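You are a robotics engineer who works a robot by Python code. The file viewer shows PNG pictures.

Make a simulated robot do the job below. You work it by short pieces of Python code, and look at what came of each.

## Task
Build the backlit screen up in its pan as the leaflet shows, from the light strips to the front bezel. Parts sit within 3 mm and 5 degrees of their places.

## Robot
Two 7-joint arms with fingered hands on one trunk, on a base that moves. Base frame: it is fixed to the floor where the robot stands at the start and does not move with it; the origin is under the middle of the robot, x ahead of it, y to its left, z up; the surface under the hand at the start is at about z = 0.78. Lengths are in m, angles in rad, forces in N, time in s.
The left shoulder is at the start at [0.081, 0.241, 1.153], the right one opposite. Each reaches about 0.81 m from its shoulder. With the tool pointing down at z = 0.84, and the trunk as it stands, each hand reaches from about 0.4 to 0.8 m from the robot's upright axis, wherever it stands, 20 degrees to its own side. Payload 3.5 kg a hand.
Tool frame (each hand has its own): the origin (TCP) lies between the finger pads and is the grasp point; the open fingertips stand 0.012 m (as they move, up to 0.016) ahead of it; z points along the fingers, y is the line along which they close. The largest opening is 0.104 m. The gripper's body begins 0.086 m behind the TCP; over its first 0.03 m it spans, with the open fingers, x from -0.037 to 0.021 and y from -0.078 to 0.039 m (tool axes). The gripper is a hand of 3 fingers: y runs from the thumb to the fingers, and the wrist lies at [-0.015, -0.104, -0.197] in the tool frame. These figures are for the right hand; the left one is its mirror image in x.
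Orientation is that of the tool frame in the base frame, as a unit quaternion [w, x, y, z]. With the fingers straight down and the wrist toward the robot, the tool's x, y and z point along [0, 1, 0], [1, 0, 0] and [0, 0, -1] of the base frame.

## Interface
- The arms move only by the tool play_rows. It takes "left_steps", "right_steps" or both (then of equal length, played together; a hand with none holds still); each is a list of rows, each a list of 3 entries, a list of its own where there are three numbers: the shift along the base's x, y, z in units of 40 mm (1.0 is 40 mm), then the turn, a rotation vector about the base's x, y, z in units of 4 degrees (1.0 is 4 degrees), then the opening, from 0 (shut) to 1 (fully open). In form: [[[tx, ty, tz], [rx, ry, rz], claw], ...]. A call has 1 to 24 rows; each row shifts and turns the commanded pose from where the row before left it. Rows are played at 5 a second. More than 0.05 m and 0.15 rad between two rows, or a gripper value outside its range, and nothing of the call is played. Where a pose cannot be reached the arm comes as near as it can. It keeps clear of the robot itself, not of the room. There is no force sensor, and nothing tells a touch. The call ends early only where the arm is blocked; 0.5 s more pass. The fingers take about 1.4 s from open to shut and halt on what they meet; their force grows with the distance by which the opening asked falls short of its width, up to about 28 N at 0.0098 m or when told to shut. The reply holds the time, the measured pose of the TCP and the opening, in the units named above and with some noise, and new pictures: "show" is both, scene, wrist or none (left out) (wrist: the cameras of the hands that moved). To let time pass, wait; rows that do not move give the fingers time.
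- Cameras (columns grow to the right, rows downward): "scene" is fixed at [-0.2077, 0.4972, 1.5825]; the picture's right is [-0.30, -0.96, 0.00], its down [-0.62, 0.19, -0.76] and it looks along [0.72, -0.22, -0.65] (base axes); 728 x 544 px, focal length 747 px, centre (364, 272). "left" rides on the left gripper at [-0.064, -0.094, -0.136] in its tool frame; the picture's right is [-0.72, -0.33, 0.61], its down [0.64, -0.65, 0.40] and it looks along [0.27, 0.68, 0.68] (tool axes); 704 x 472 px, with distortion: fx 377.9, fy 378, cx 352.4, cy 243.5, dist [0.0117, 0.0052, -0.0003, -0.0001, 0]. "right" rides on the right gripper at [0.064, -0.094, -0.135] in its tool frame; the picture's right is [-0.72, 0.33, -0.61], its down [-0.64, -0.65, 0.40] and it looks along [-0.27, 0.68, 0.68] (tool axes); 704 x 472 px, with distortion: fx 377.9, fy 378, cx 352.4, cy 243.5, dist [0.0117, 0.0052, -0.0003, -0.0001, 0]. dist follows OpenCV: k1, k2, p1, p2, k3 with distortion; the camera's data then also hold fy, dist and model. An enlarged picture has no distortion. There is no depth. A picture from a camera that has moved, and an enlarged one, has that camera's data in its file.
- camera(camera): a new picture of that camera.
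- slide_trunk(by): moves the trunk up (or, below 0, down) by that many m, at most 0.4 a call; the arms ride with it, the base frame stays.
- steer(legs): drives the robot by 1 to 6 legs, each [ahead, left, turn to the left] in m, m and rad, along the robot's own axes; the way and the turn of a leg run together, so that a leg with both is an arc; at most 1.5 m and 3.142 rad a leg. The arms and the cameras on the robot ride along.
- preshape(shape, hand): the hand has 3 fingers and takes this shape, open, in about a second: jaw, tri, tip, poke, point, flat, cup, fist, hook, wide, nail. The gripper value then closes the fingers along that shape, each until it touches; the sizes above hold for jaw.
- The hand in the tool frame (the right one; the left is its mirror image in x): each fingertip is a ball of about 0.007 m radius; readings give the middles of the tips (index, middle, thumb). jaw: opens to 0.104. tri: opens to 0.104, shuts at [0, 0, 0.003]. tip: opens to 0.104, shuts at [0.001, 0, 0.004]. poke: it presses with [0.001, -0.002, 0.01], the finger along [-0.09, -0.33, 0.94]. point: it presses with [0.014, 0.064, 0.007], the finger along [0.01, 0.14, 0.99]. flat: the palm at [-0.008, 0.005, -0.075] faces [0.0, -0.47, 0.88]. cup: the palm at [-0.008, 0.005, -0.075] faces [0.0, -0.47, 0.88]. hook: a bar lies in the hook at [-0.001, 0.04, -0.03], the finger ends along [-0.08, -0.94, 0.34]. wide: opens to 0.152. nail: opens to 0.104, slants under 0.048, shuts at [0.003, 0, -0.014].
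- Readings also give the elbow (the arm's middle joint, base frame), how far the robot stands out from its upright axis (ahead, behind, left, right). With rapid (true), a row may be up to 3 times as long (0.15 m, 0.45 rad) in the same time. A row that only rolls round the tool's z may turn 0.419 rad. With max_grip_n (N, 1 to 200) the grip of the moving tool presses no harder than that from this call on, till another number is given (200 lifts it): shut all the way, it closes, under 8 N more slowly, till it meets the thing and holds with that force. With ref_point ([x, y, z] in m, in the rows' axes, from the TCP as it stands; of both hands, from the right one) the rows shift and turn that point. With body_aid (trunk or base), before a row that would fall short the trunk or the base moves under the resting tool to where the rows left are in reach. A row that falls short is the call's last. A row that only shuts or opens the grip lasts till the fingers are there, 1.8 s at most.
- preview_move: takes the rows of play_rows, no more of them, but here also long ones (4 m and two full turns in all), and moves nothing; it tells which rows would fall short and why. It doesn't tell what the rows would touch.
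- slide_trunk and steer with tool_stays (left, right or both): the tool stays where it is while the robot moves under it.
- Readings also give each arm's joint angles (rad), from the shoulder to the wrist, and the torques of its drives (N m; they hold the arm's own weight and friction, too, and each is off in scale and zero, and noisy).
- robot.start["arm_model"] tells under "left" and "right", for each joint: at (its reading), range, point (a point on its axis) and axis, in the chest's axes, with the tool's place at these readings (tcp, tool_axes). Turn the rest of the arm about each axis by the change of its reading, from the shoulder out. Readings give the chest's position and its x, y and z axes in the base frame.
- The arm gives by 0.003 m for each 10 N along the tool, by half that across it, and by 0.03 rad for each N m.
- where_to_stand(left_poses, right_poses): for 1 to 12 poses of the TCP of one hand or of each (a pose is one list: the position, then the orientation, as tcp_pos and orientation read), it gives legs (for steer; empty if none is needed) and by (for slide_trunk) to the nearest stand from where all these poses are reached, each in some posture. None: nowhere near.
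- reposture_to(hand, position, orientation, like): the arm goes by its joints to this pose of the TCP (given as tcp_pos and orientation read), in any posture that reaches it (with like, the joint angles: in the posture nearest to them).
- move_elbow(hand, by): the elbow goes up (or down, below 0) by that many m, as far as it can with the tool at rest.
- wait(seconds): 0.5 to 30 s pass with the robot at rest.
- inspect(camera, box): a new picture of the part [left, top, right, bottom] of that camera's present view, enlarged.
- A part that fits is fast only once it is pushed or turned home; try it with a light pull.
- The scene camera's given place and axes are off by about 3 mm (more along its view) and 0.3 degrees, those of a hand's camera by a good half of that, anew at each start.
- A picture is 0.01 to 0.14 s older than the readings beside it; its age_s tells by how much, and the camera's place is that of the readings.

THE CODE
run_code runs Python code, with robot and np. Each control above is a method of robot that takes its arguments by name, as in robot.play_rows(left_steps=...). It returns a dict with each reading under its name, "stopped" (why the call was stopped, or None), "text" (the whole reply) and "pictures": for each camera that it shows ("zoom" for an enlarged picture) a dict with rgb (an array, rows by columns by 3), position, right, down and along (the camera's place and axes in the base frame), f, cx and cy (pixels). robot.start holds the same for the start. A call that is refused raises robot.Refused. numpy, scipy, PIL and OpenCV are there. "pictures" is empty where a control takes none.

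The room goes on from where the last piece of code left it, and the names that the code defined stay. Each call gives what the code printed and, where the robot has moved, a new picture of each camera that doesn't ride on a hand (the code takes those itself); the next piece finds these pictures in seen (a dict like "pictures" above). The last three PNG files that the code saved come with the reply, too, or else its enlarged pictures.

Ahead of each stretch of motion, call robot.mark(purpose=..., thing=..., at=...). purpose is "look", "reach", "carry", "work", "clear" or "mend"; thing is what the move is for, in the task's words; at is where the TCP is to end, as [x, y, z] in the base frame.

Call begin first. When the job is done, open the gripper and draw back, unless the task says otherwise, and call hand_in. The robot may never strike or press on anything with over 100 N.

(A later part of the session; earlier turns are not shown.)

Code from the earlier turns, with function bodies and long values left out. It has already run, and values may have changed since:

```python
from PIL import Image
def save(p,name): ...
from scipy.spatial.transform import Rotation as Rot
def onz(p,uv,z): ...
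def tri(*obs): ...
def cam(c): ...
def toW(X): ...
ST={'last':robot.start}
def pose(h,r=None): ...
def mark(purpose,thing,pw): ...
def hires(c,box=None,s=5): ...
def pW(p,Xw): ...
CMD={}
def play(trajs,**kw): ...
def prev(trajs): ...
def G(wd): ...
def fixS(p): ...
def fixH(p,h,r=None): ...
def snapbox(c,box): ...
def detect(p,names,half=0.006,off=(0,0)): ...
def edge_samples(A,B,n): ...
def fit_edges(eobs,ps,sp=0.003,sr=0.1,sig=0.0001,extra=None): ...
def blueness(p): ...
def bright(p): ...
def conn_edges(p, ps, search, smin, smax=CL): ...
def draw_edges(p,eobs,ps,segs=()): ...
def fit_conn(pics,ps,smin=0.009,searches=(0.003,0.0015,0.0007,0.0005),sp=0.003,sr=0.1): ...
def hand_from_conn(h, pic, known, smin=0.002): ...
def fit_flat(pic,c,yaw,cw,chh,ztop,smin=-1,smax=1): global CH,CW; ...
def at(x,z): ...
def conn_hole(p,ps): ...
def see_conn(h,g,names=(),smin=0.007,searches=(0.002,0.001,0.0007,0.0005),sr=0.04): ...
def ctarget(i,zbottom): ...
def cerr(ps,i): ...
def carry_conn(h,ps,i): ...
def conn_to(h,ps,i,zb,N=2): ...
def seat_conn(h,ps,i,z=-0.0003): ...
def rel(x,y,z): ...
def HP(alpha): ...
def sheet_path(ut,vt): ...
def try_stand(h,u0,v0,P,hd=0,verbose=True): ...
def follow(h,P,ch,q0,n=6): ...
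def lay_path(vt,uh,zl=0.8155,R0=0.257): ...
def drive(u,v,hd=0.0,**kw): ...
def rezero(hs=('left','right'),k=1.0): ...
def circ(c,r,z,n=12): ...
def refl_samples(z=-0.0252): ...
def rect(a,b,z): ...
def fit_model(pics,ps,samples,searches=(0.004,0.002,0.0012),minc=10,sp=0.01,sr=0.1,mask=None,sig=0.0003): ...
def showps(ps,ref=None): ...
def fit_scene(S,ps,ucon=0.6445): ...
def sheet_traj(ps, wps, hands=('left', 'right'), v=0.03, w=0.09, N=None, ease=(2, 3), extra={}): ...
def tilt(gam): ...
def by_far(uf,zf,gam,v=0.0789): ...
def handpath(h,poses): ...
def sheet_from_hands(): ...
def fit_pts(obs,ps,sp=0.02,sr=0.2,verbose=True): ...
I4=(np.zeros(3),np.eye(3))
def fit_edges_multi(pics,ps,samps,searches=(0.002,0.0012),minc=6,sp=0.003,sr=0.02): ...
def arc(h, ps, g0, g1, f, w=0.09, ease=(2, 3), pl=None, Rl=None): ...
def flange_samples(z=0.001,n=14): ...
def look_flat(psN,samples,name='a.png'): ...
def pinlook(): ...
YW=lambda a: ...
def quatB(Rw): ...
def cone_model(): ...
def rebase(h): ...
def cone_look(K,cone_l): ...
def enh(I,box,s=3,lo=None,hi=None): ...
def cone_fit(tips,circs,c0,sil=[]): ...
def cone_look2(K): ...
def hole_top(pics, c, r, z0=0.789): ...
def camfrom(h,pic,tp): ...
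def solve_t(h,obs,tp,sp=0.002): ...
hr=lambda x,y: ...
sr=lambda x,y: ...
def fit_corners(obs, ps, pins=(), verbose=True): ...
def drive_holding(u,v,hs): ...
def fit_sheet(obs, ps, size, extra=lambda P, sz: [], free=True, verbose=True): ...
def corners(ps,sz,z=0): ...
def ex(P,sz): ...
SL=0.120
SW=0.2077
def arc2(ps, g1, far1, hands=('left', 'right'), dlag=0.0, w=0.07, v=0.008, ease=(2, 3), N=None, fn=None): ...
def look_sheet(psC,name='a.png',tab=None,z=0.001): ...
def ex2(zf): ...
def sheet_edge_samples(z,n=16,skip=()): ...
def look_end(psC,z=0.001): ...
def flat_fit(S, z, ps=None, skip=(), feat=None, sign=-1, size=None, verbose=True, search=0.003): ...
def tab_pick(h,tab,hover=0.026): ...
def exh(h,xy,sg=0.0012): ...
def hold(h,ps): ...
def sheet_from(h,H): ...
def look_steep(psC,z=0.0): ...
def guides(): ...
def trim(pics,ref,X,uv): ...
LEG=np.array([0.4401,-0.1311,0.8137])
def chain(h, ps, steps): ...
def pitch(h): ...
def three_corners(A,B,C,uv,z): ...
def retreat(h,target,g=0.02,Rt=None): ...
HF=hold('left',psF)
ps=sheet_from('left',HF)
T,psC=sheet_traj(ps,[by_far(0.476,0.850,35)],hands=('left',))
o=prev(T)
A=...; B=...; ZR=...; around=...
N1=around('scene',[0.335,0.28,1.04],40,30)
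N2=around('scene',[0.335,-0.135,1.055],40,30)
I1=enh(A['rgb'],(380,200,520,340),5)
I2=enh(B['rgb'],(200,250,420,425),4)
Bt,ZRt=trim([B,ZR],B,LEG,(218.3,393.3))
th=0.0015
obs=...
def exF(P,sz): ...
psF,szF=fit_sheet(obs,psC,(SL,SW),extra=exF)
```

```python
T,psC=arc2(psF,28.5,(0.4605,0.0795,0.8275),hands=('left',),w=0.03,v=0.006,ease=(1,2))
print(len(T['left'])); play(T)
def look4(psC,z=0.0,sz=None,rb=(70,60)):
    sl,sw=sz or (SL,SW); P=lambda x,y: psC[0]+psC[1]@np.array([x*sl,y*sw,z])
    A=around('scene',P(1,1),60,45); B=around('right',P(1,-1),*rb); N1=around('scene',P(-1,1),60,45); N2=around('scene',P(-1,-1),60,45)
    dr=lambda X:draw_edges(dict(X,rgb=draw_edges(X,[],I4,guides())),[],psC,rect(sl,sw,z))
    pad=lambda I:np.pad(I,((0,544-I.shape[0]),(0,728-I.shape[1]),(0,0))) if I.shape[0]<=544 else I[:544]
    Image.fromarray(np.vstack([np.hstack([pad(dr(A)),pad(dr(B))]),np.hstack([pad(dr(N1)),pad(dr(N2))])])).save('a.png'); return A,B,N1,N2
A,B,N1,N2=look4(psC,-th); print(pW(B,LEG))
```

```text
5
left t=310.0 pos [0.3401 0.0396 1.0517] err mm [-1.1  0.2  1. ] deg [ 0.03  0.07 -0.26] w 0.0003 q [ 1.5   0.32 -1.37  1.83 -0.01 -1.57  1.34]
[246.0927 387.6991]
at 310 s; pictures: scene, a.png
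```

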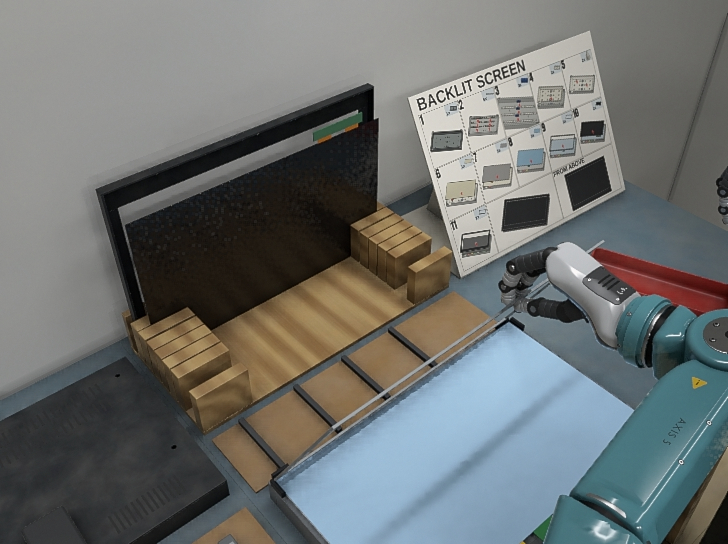

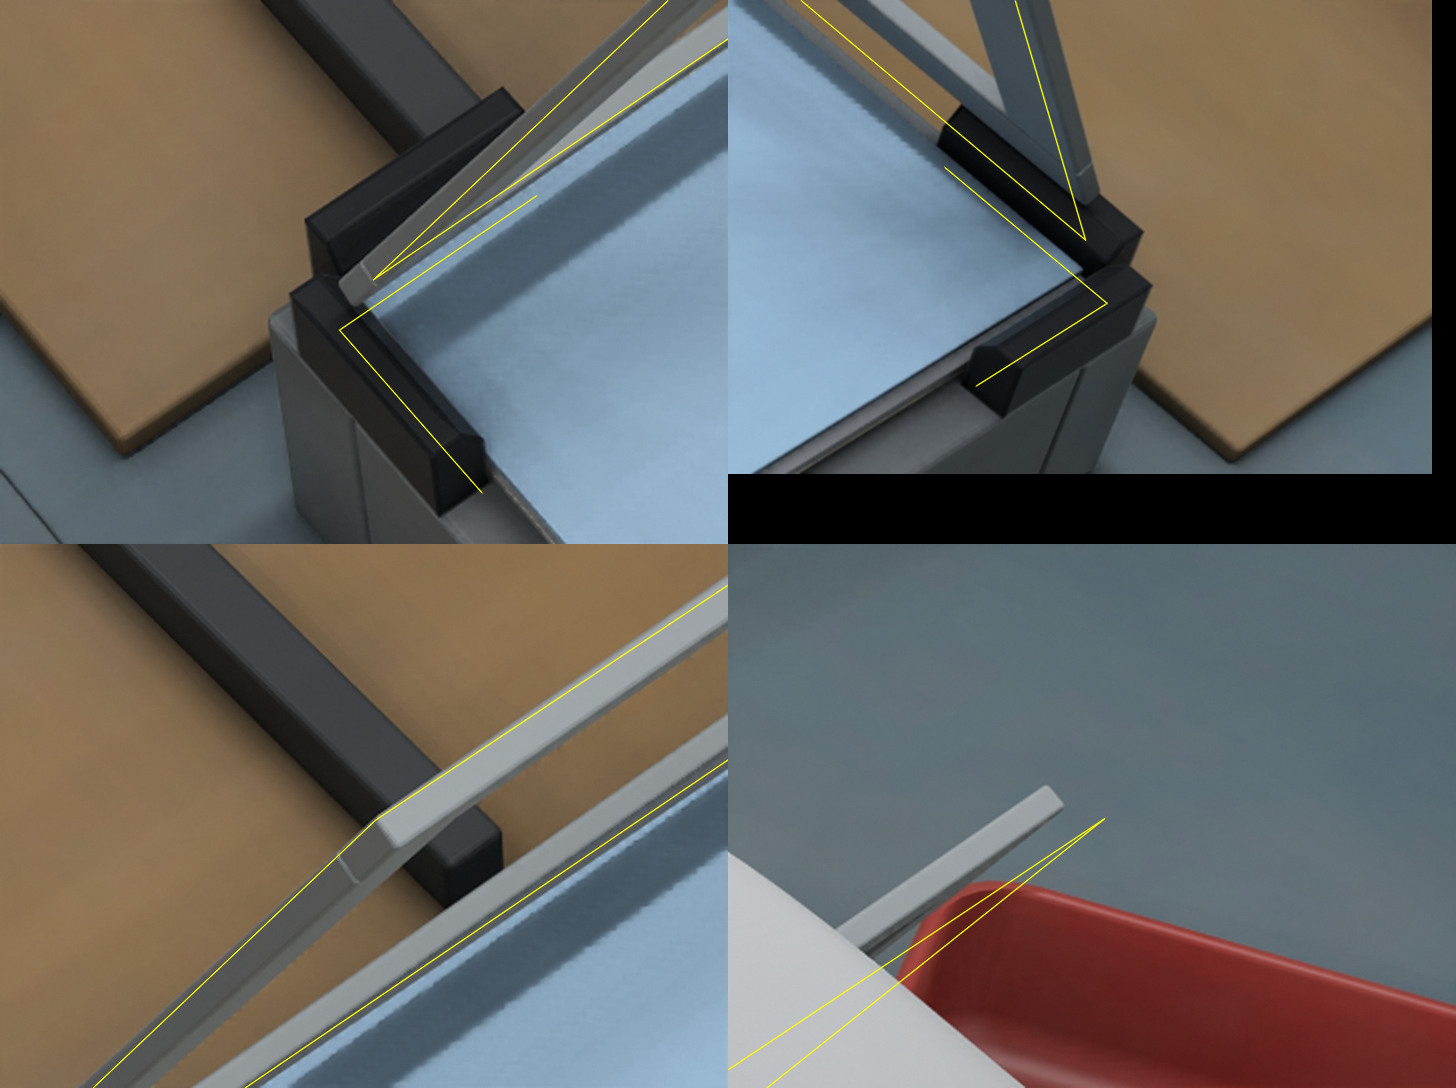

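```python
Bt,=trim([B],B,LEG,(232.8,385.6))
obs=[(A,(1,1,th),(338,284)),(A,(1,1,-th),(354,308)),(Bt,(1,-1,th),(372.5,194)),(Bt,(1,-1,-th),(356,207)),(N1,(-1,1,th),(377,273)),(N1,(-1,1,-th),(400,304)),(N2,(-1,-1,th),(319,241)),(N2,(-1,-1,-th),(336,260))]
psF,szF=fit_sheet(obs,psC,(SL,SW),extra=exF); corners(psF,szF,-th)
print('TCP in sheet',psF[1].T@(pose('left')[0]-psF[0]))
print('rel rot',np.degrees(Rot.from_matrix(psF[1]@tilt(28.5).T).as_rotvec()), pitch('left'))
```

```text
trim mrad [-4.4 -0.7]
res sigma [-0.2 -0.4  0.2  0.3  0.  -0.6 -0.   0.7 -0.  -0.3 -0.   0.3 -0.5 -0.8  0.4  0.8  0.4  0.5] size [0.1203 0.2081]
   farL [0.4573 0.2907 0.8272]
   farR [ 0.4653 -0.1255  0.8255]
   nearL [0.3412 0.2876 1.038 ]
   nearR [ 0.3492 -0.1286  1.0362]
   tilt YXZ [61.13 -0.85  0.74]
TCP in sheet [-0.1361 -0.0398  0.0005]
rel rot [ 0.2408 -0.3652  1.1006] 42.365278096550654
at 310 s; pictures: none, as the robot has not moved
```

```python
T,psC=chain('left',psF,[dict(g1=29.2,far1=(0.4605,0.0792,0.8258),w=0.03,v=0.004,ease=(1,0)),
                       dict(g1=31.5,far1=(0.4612,0.0789,0.8195),w=0.04,v=0.004,ease=(0,0)),
                       dict(g1=73,far1=(0.4622,0.0789,0.8205),dlag=13.5,w=0.07,ease=(1,3))])
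o=prev(T); print(len(T['left']))
if 'every row' in o['text']:
    play(T); print(pitch('left'),ST['last']['left_fingertips'])
    A,B,N1,N2=look4(psC,th); print(pW(B,LEG))
    S=fixS(hires('scene',[230,240,700,544],3)); Image.fromarray(draw_edges(S,[],psC,rect(SL,SW,th))).save('b.png')
```

```text
every row is in reach
left fingertips at the last pose, as now bent (base frame): [[0.192, 0.117, 0.902], [0.186, 0.13, 0.903], [0.185, 0.12, 0.892]]
17
left t=313.9 pos [0.2168 0.0403 0.8987] err mm [-2.1  1.4  2.8] deg [ 0.06 -0.16 -0.22] w 0.0003 q [ 0.92  0.33 -1.72  1.77 -1.2  -1.7   1.71]
73.04734249825322 [[-0.0071, 0.0056, 0.0028], [0.0124, 0.0062, 0.0044], [-0.0009, -0.0065, 0.0016]]
[232.6821 374.2031]
at 314 s; pictures: scene, a.png, b.png
```

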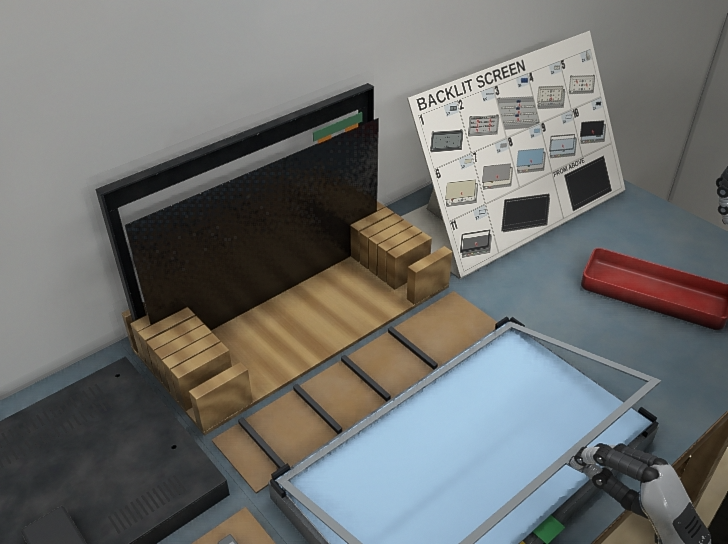

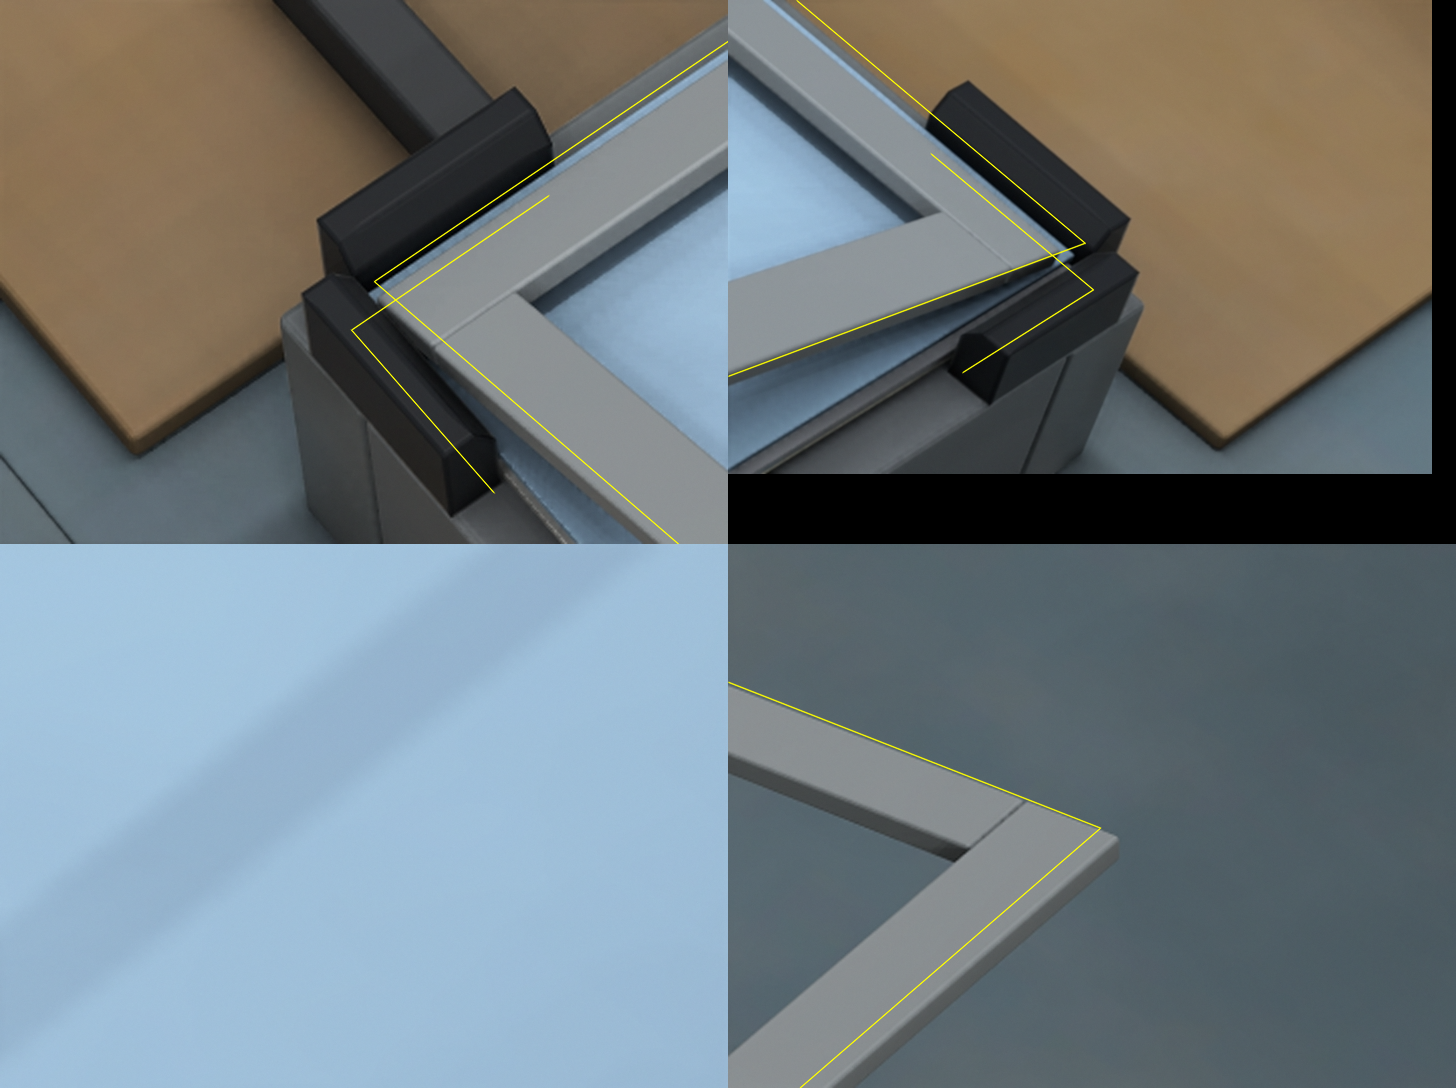

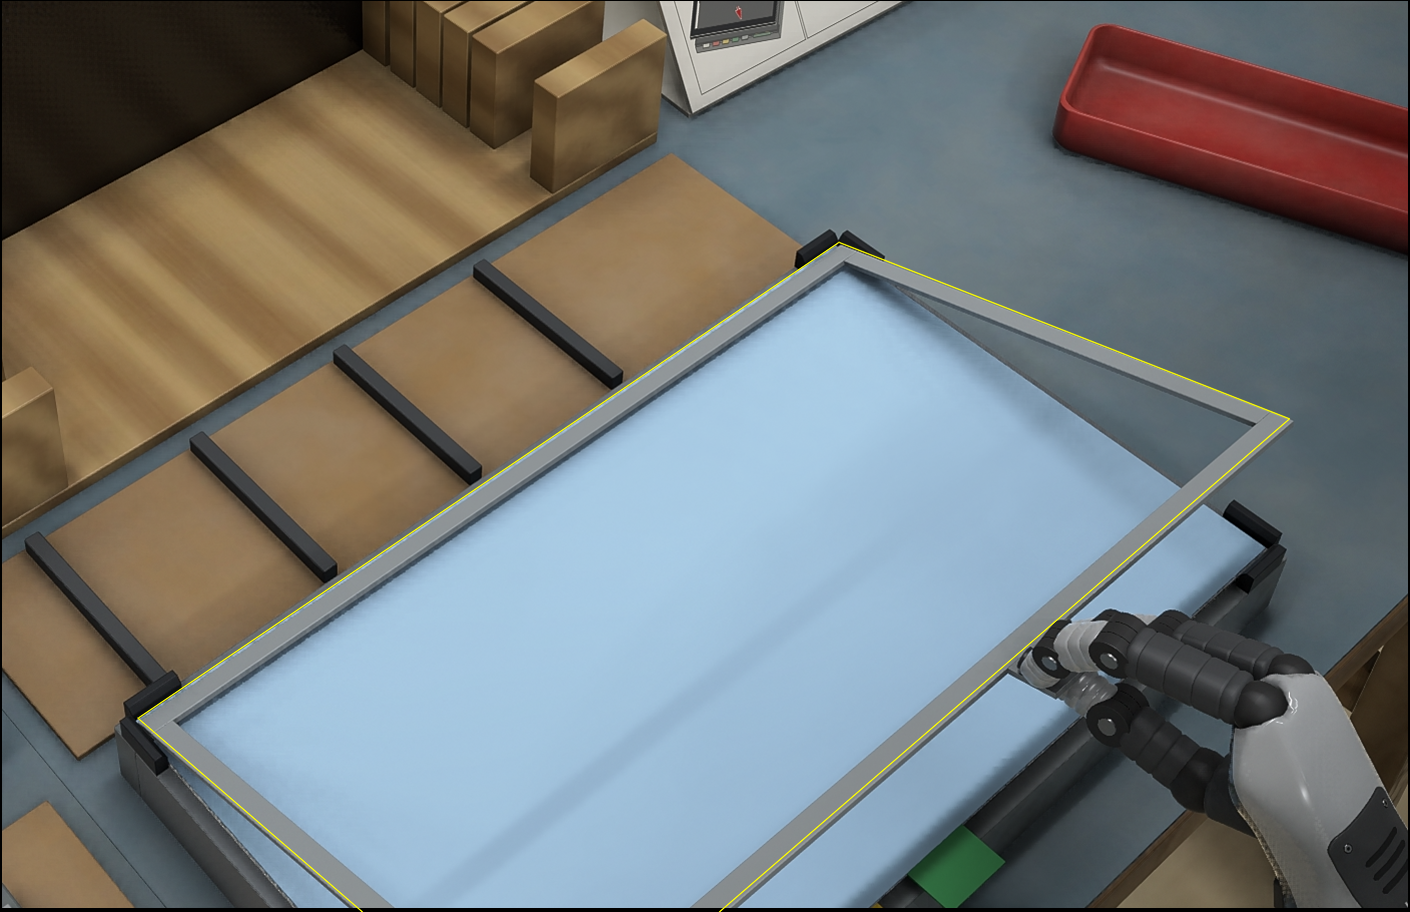

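```python
Bt,=trim([B],B,LEG,(219.4,372.1))
obs=[(A,(1,1,th),(380,297)),(Bt,(1,-1,th),(331,252.5)),(N2,(-1,-1,th),(391,294)),(S,(-1,1,th),None)][:3]
# the near edge, from two points on it
def exN(P,sz):
    t,R=P; out=ex2(0.8207)(P,sz); a=pW(S,t+R@np.array([-sz[0],-0.15,th])); b=pW(S,t+R@np.array([-sz[0],0.15,th])); d=(b-a)/np.linalg.norm(b-a)
    return out
psF,szF=fit_sheet(obs,psC,(SL,SW),extra=exN,free=False); corners(psF,szF,0)
print('TCP in sheet',psF[1].T@(pose('left')[0]-psF[0]))
T,psC=arc2(psF,87.8,(0.4626,0.0789,0.8207),hands=('left',),dlag=(87.8-(90-np.degrees(Rot.from_matrix(psF[1]).as_euler('YXZ')[0])))-(76-pitch('left')),w=0.06,ease=(2,3))
print(len(T['left']),T['left'][-1][0]); 
play(T); print(pitch('left'),ST['last']['left_fingertips'])
def look5(psC,z,sz=None):
    sl,sw=sz or (SL,SW); P=lambda x,y: psC[0]+psC[1]@np.array([x*sl,y*sw,z])
    A=around('scene',P(1,1),60,45); B=around('right',P(1,-1),70,60); N1=around('right',P(-1,-1),90,60); N2=around('scene',P(-1,-1),60,45)
    dr=lambda X:draw_edges(X,[],psC,rect(sl,sw,z))
    pad=lambda I:np.pad(I,((0,544-I.shape[0]),(0,728-I.shape[1]),(0,0)))
    Image.fromarray(np.vstack([np.hstack([pad(dr(A)),pad(dr(B))]),np.hstack([pad(dr(N1)),pad(dr(N2))])])).save('a.png')
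    S=fixS(hires('scene',[230,280,700,544],3)); Image.fromarray(dr(S)).save('b.png'); return A,B,N1,N2,S
A,B,N1,N2,S=look5(psC,th)
```

```text
trim mrad [-4.4 -0.7]
res sigma [ 1.1 -1.1 -1.  -1.1 -0.  -0.3  1.1 -0.8 -0.8] size [0.12   0.2077]
   farL [0.4605 0.2866 0.8203]
   farR [ 0.4596 -0.1288  0.8203]
   nearL [0.2314 0.2872 0.8916]
   nearR [ 0.2304 -0.1282  0.8916]
   tilt YXZ [17.29  0.04 -0.13]
TCP in sheet [-0.1355 -0.0392  0.0026]
7 [0.2102 0.0383 0.8309]
left t=315.6 pos [0.2063 0.0388 0.831 ] err mm [-3.9  0.5  0.1] deg [-0.03 -0.23  0.17] w 0.0003 q [ 0.81  0.25 -1.76  1.47 -1.32 -1.73  1.91]
75.9976036545195 [[-0.0071, 0.0056, 0.0028], [0.0131, 0.006, 0.0042], [-0.0008, -0.0064, 0.0029]]
at 316 s; pictures: scene, a.png, b.png
```

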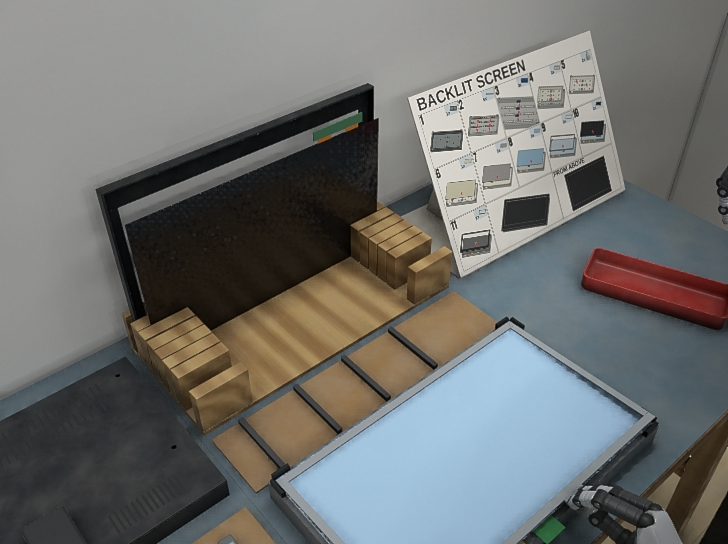

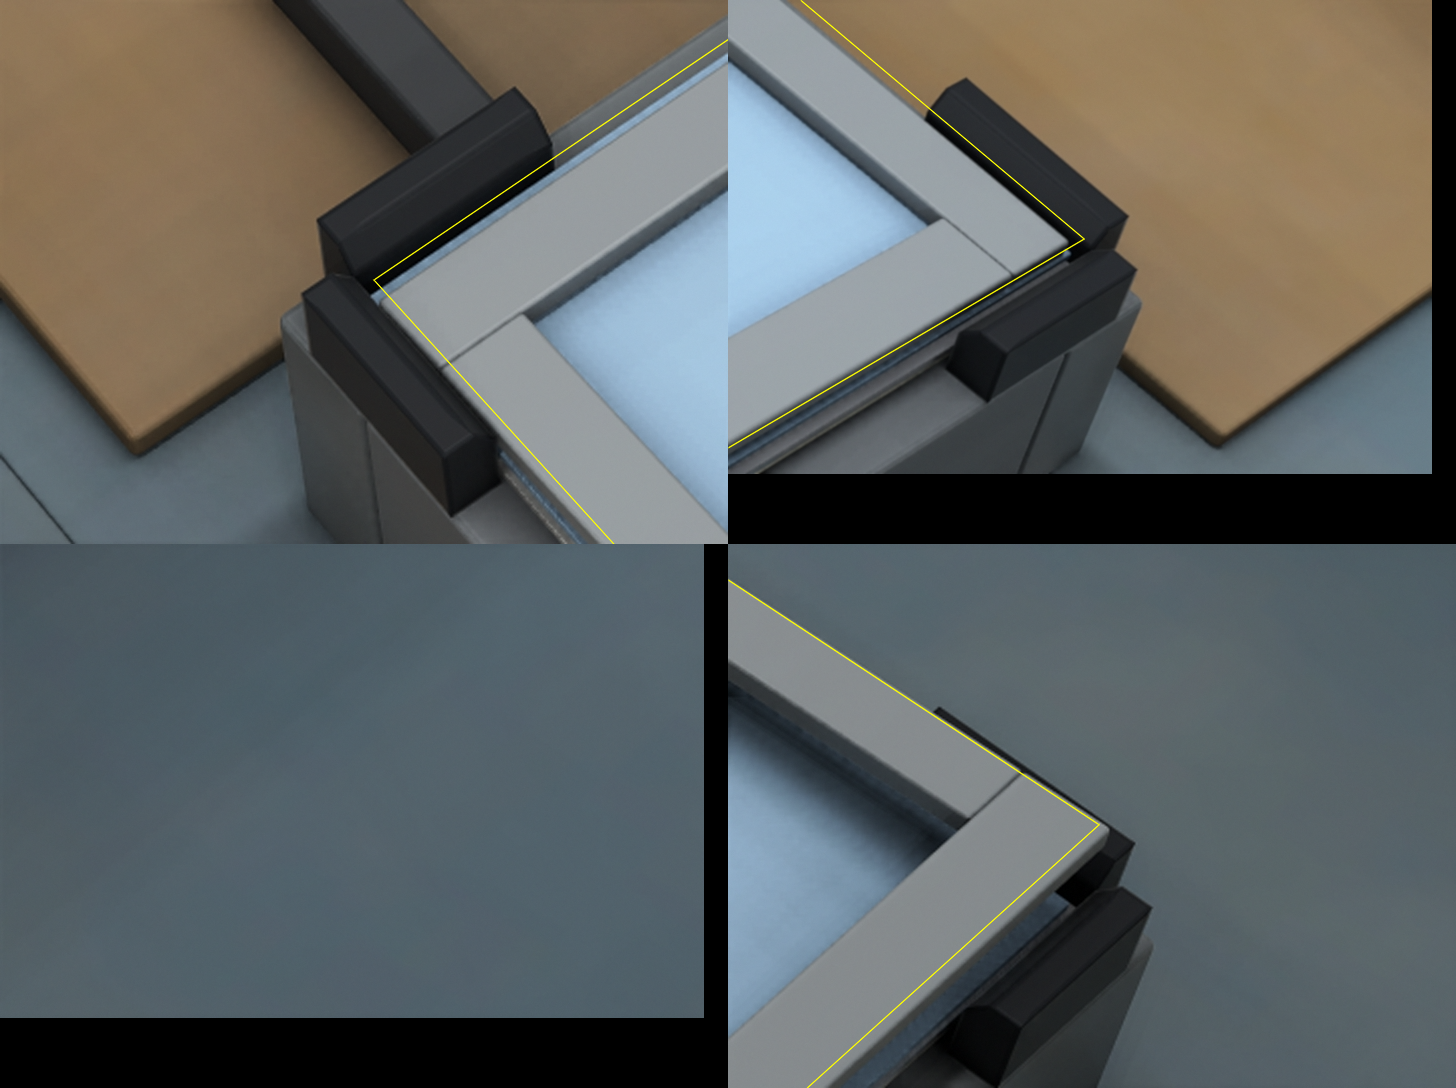

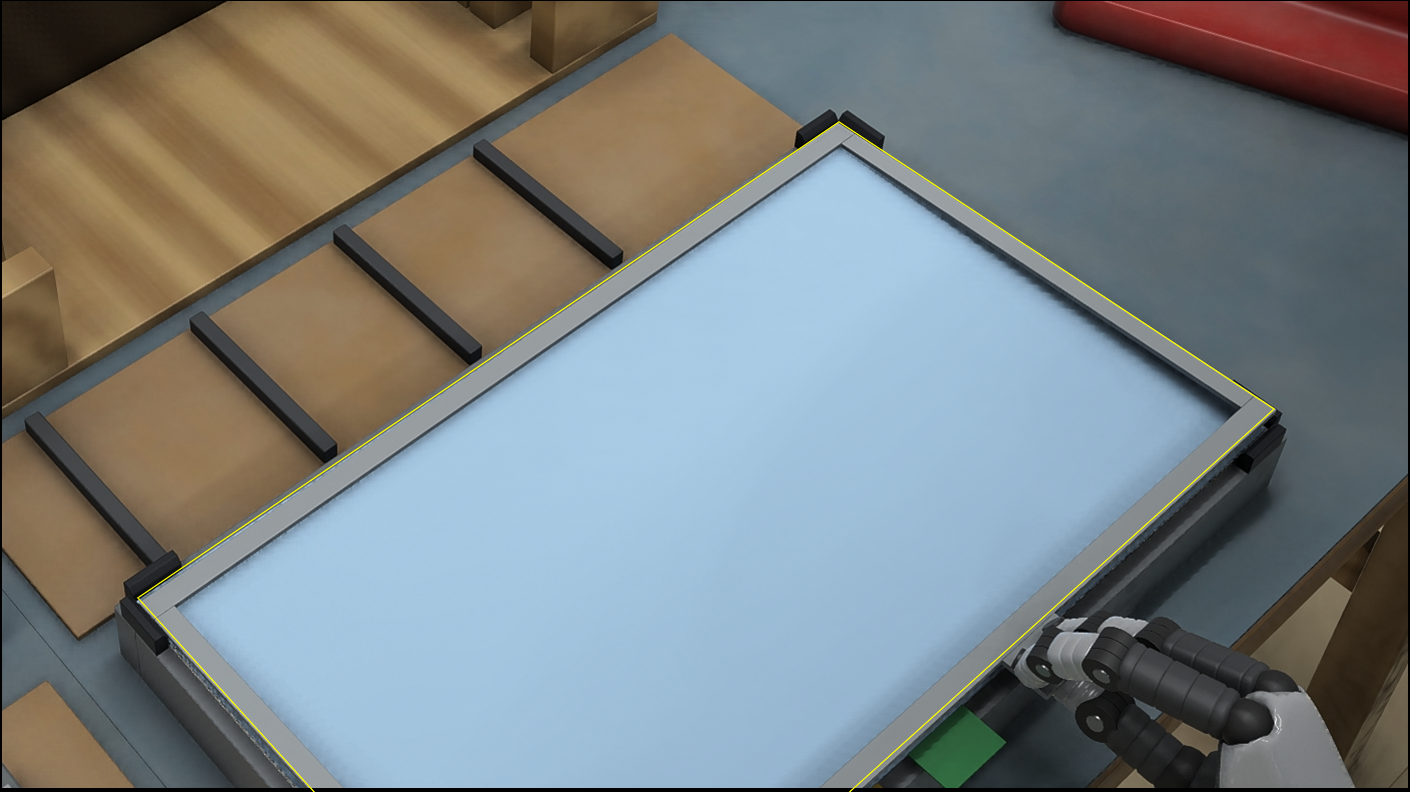

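```python
Bt,=trim([B],B,LEG,pW(B,LEG)+np.array([-13.3,-2.1]))
C=around('scene',[0.463,-0.129,0.822],60,45)
obs=[(A,(1,1,th),(383,301)),(Bt,(1,-1,th),(340,243)),(N2,(-1,-1,th),(382,284))]
psF,szF=fit_sheet(obs,psC,(SL,SW),extra=ex2(0.8207),free=False); corners(psF,szF,0)
T,psC=arc2(psF,89.9,(0.4633,0.0789,0.8207),hands=('left',),dlag=1.5,w=0.03,v=0.002,ease=(1,2),fn=lambda s:min(1,2*s))
print(len(T['left']),T['left'][-1][0]); 
play(T); print(pitch('left'))
A,B,N1,N2,S=look5(psC,th)
```

```text
trim mrad [-4.4 -0.7]
res sigma [ 1.4 -1.2 -1.1 -1.  -0.4 -0.1  0.  -0.9 -0.6] size [0.12   0.2077]
   farL [0.4603 0.2866 0.8202]
   farR [ 0.4618 -0.1288  0.8204]
   nearL [0.2205 0.2857 0.8293]
   nearR [ 0.222  -0.1296  0.8295]
   tilt YXZ [ 2.16 -0.03  0.2 ]
3 [0.2121 0.0392 0.8223]
left t=316.5 pos [0.2102 0.0398 0.8264] err mm [-1.9  0.6  4.1] deg [-0.25 -0.87 -0.06] w 0.0003 q [ 0.82  0.23 -1.78  1.42 -1.32 -1.74  1.96]
76.56610893696143
at 316 s; pictures: scene, a.png, b.png
```

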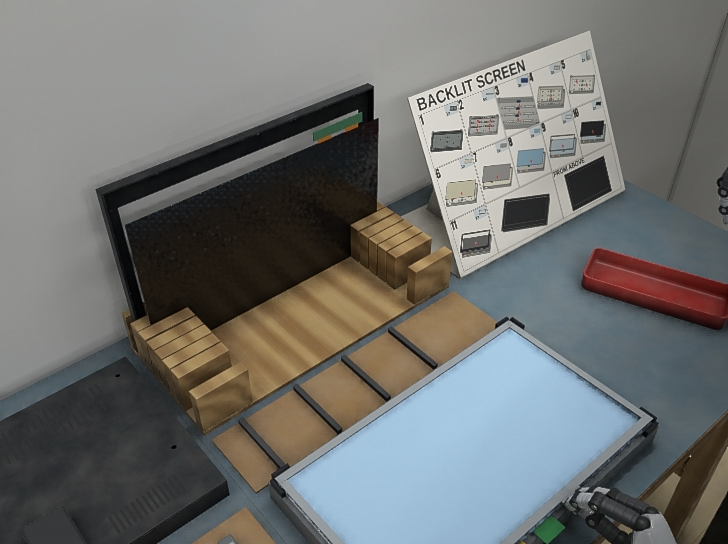

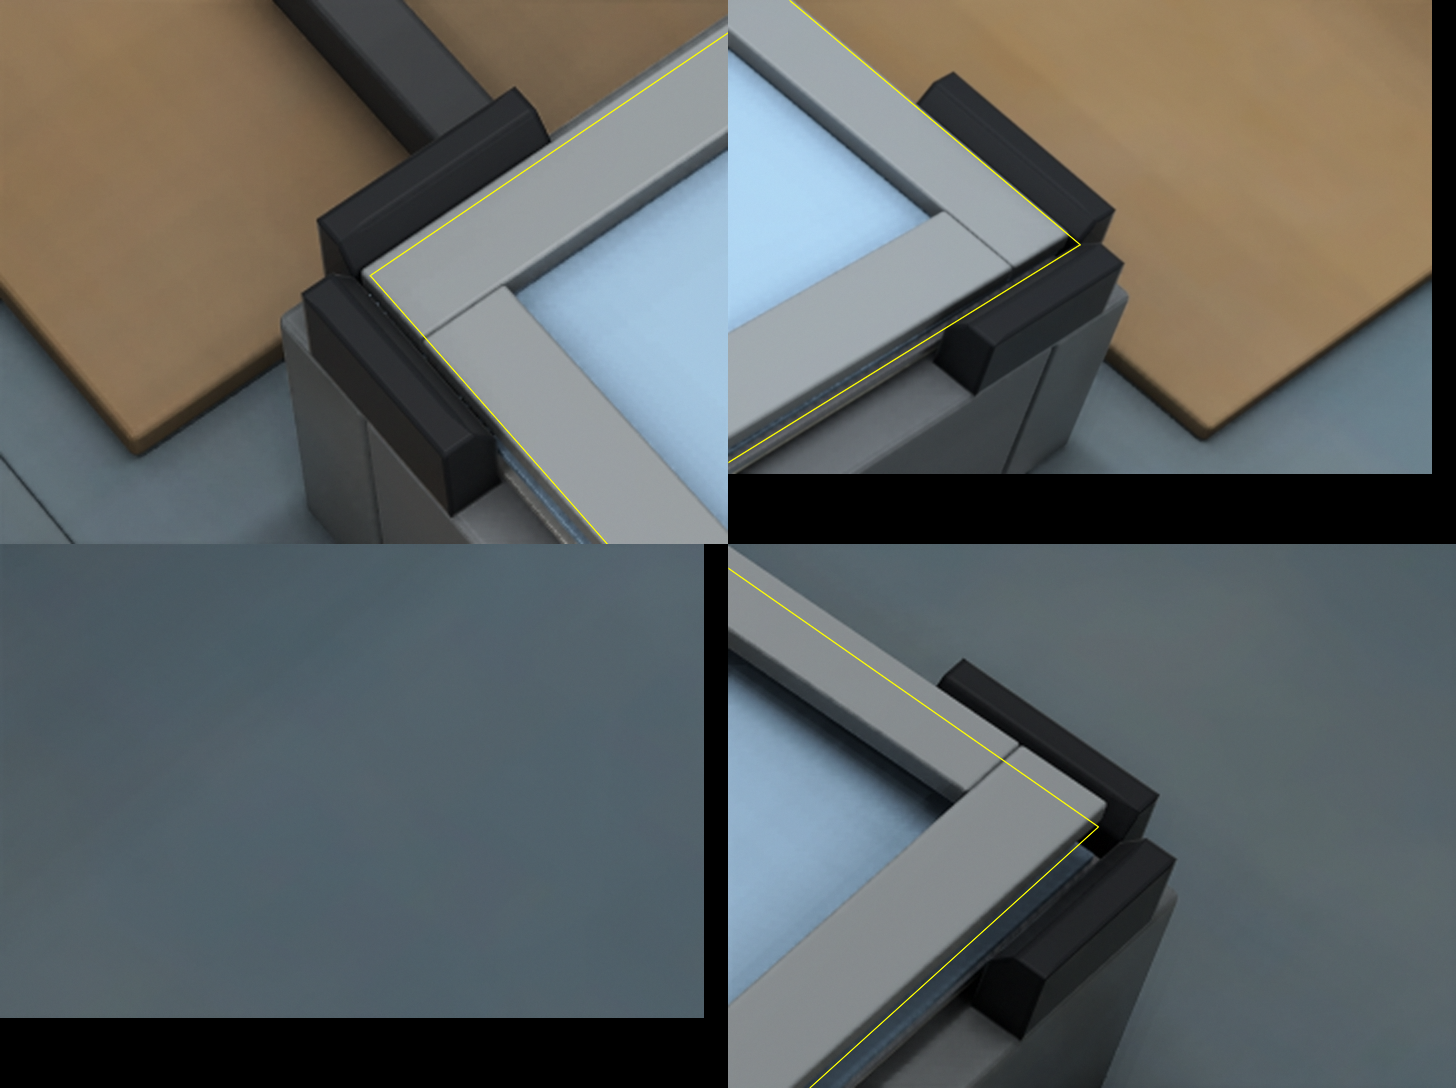

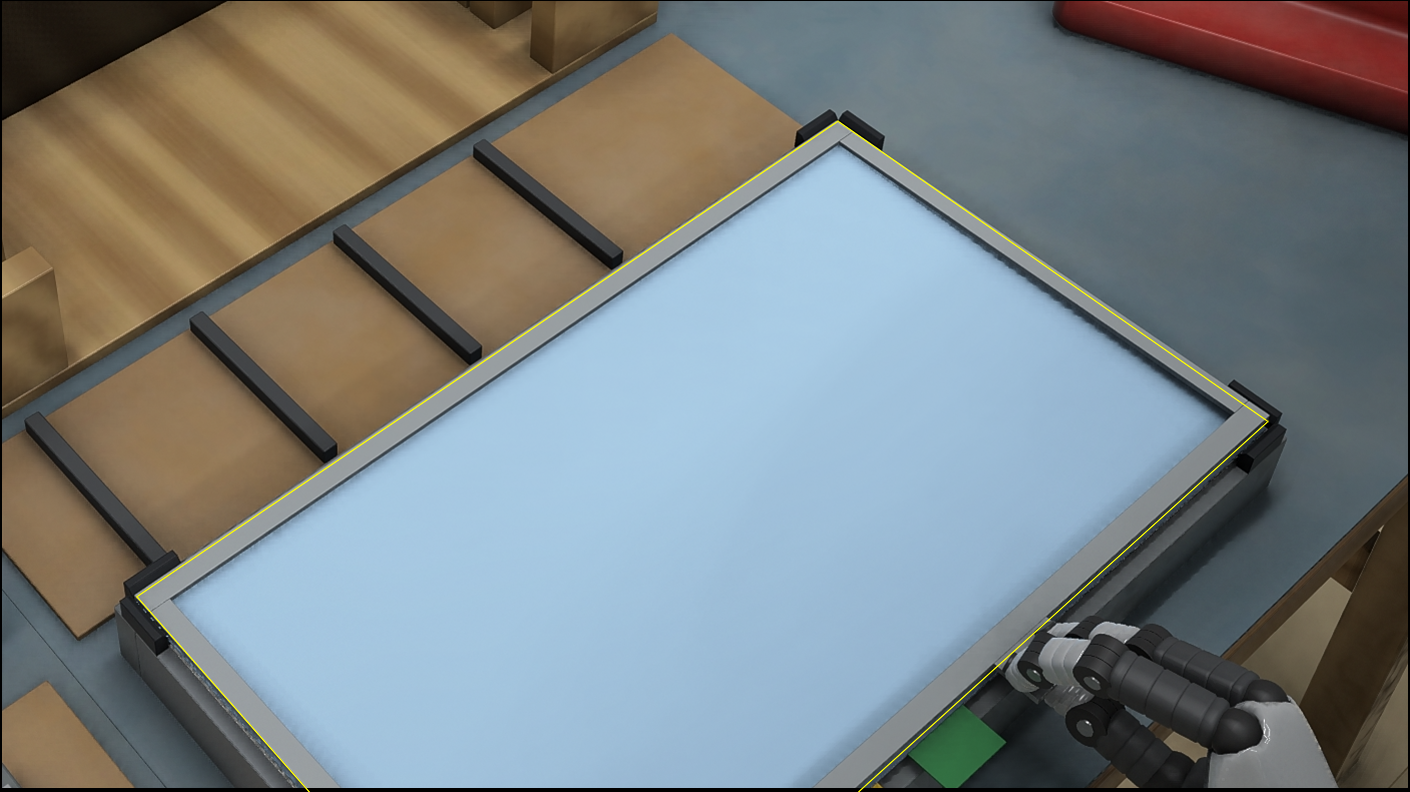

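```python
p,R=CMD['left']
mark('clear','middle frame',p+[-0.008,0,0])
play({'left':[(p+[-0.0018,0,0.0005],R,0.0),(p+[-0.0045,0,0.0005],R,G(0.007)),(p+[-0.008,0,0.0005],R,G(0.013))]})
psE=(np.array([0.343,0.0789,0.8207]),np.eye(3))
A,B,N1,N2,S=look5(psE,th)
ZL=fixH(snapbox('left',[250,150,550,400]),'left'); save(ZL,'c.png')
```

```text
left t=317.5 pos [0.2003 0.0391 0.8255] err mm [-3.8 -0.1  2.7] deg [-0.12 -0.19  0.06] w 0.0097 q [ 0.78  0.24 -1.76  1.44 -1.34 -1.73  1.94]
at 318 s; pictures: scene, a.png, b.png, c.png
```

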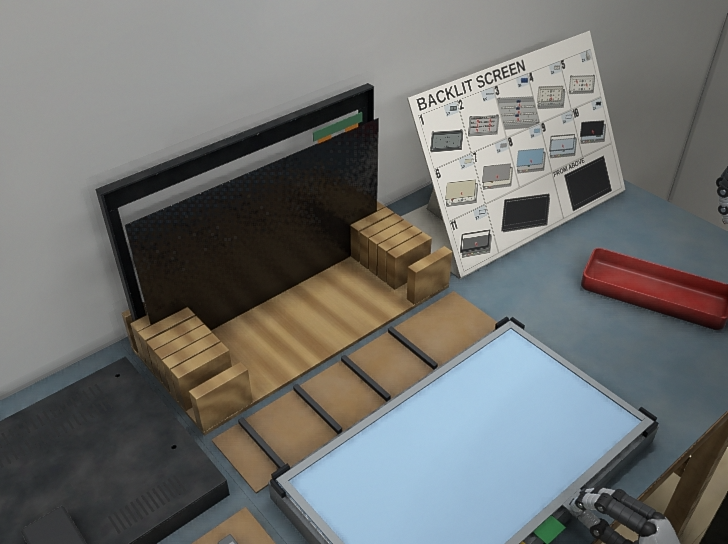

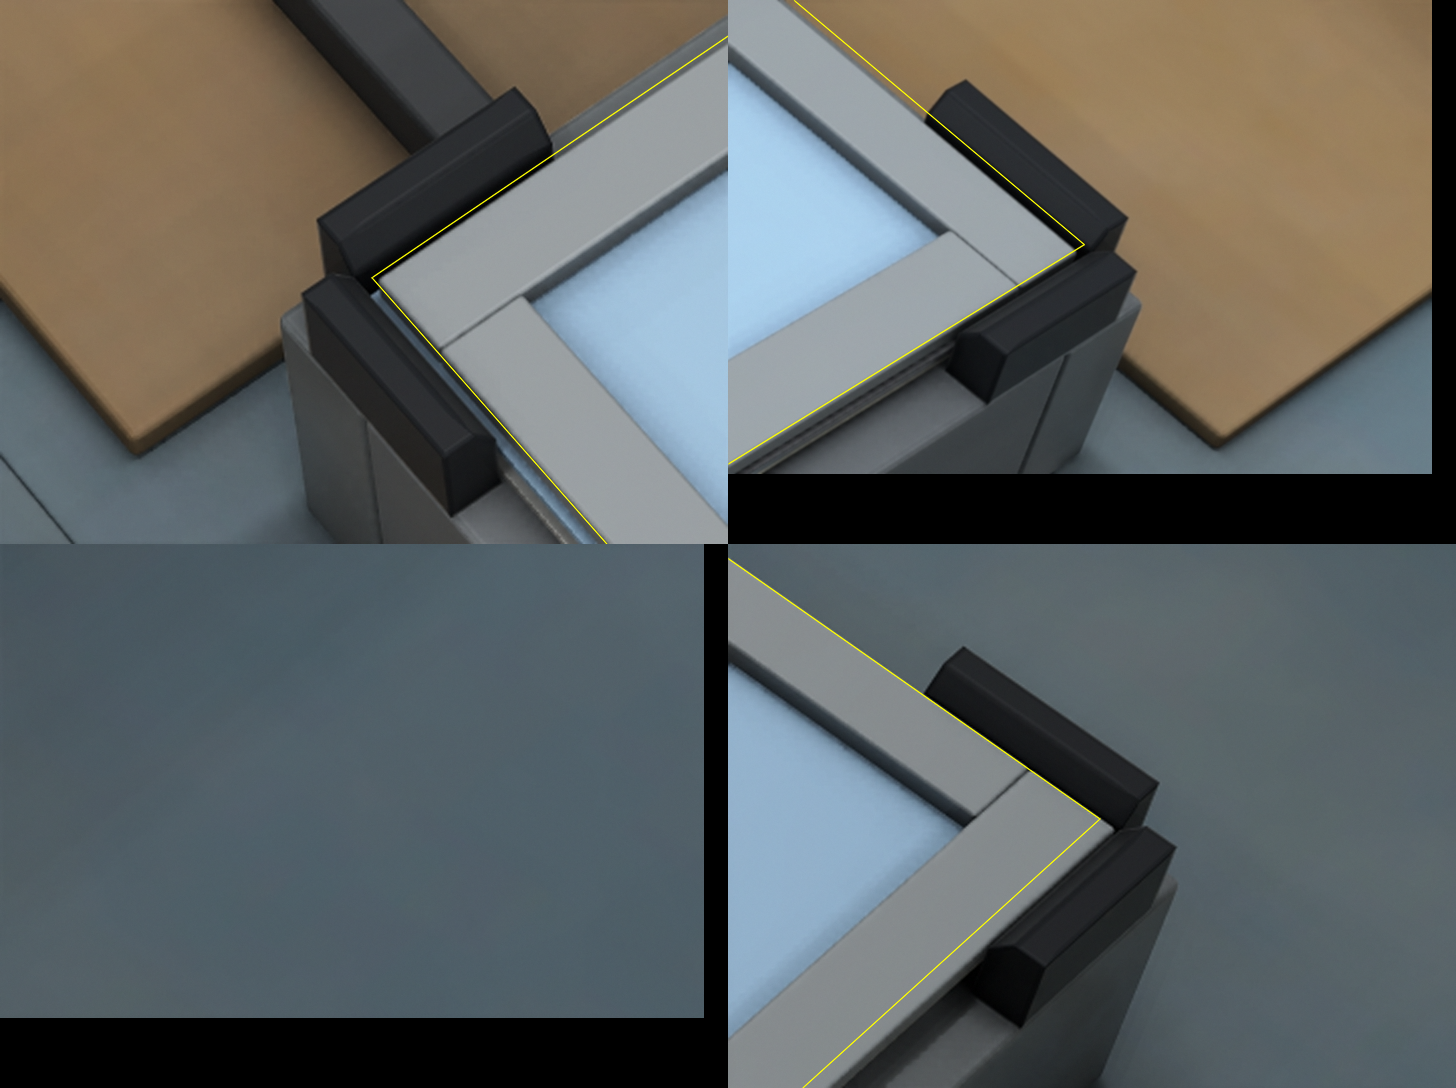

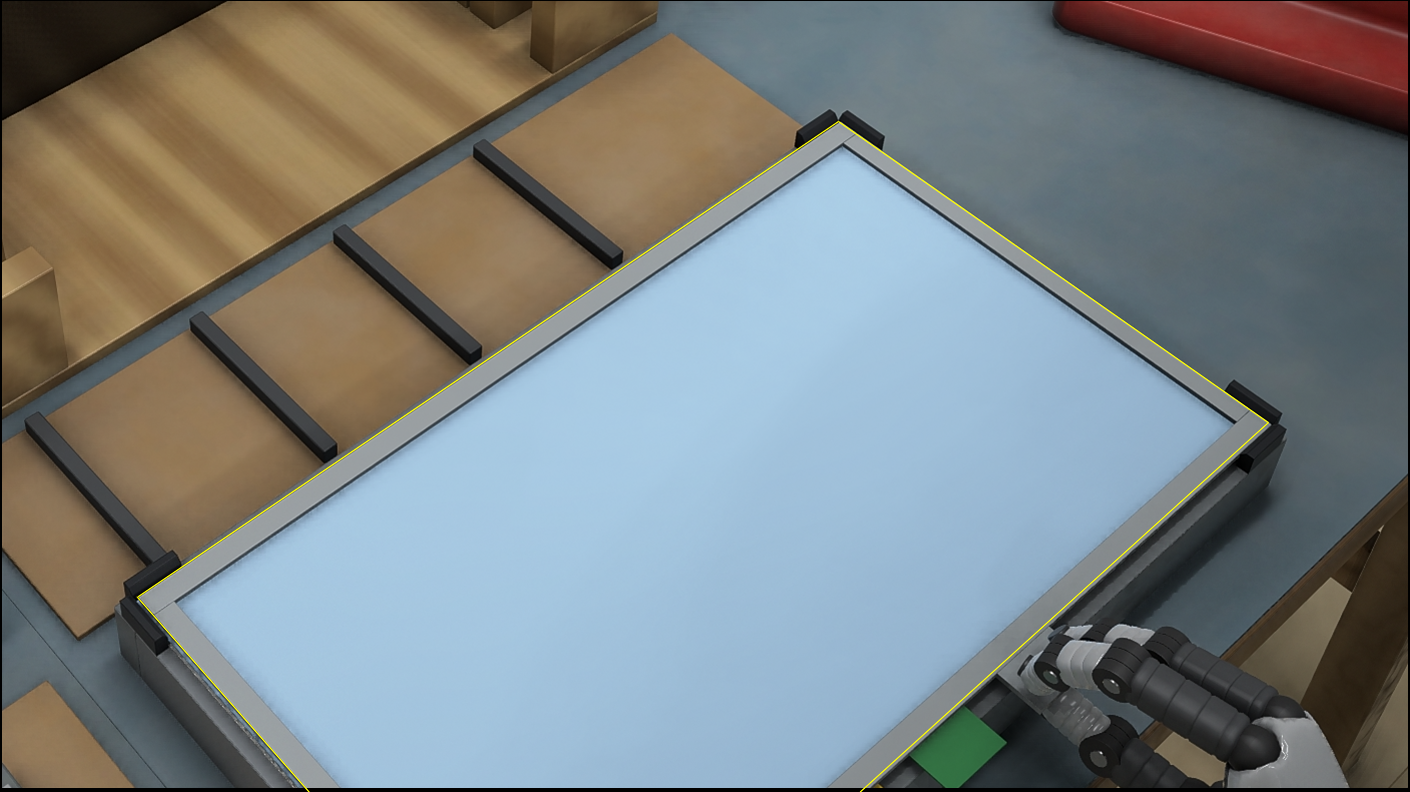

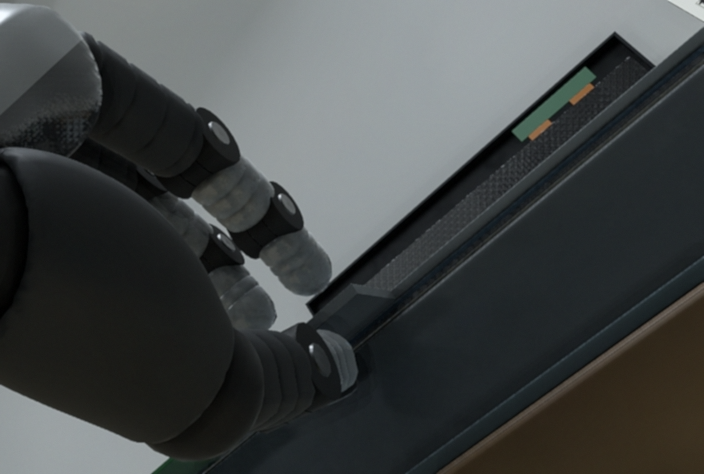

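```python
C=around('scene',[0.463,-0.129,0.822],60,45); save(C,'a.png')
for n,pic,uv in (('farL',A,(379,278)),('nearR',N2,(386,285))):
    print(n,[np.round(toW(onz(pic,uv,z)),4) for z in (0.8222,0.8215)])
HL=hires('left',[0,0,704,472],2); Image.fromarray(enh(HL['rgb'],(0,0,1408,944),1,0,130)).save('b.png')
Bt,=trim([B],B,LEG,(217,372.5))
X,r=tri((Bt,(347,252)),(C,(369,268))); print(np.round(toW(X),4),r)
```

```text
farL [array([0.4624, 0.2861, 0.8222]), array([0.4629, 0.2859, 0.8215])]
nearR [array([ 0.2212, -0.1288,  0.8222]), array([ 0.2214, -0.1294,  0.8215])]
trim mrad [-4.1 -1.9]
[ 0.4634 -0.1302  0.8219] [0.0012 0.0012]
at 318 s; pictures: a.png, b.png
```

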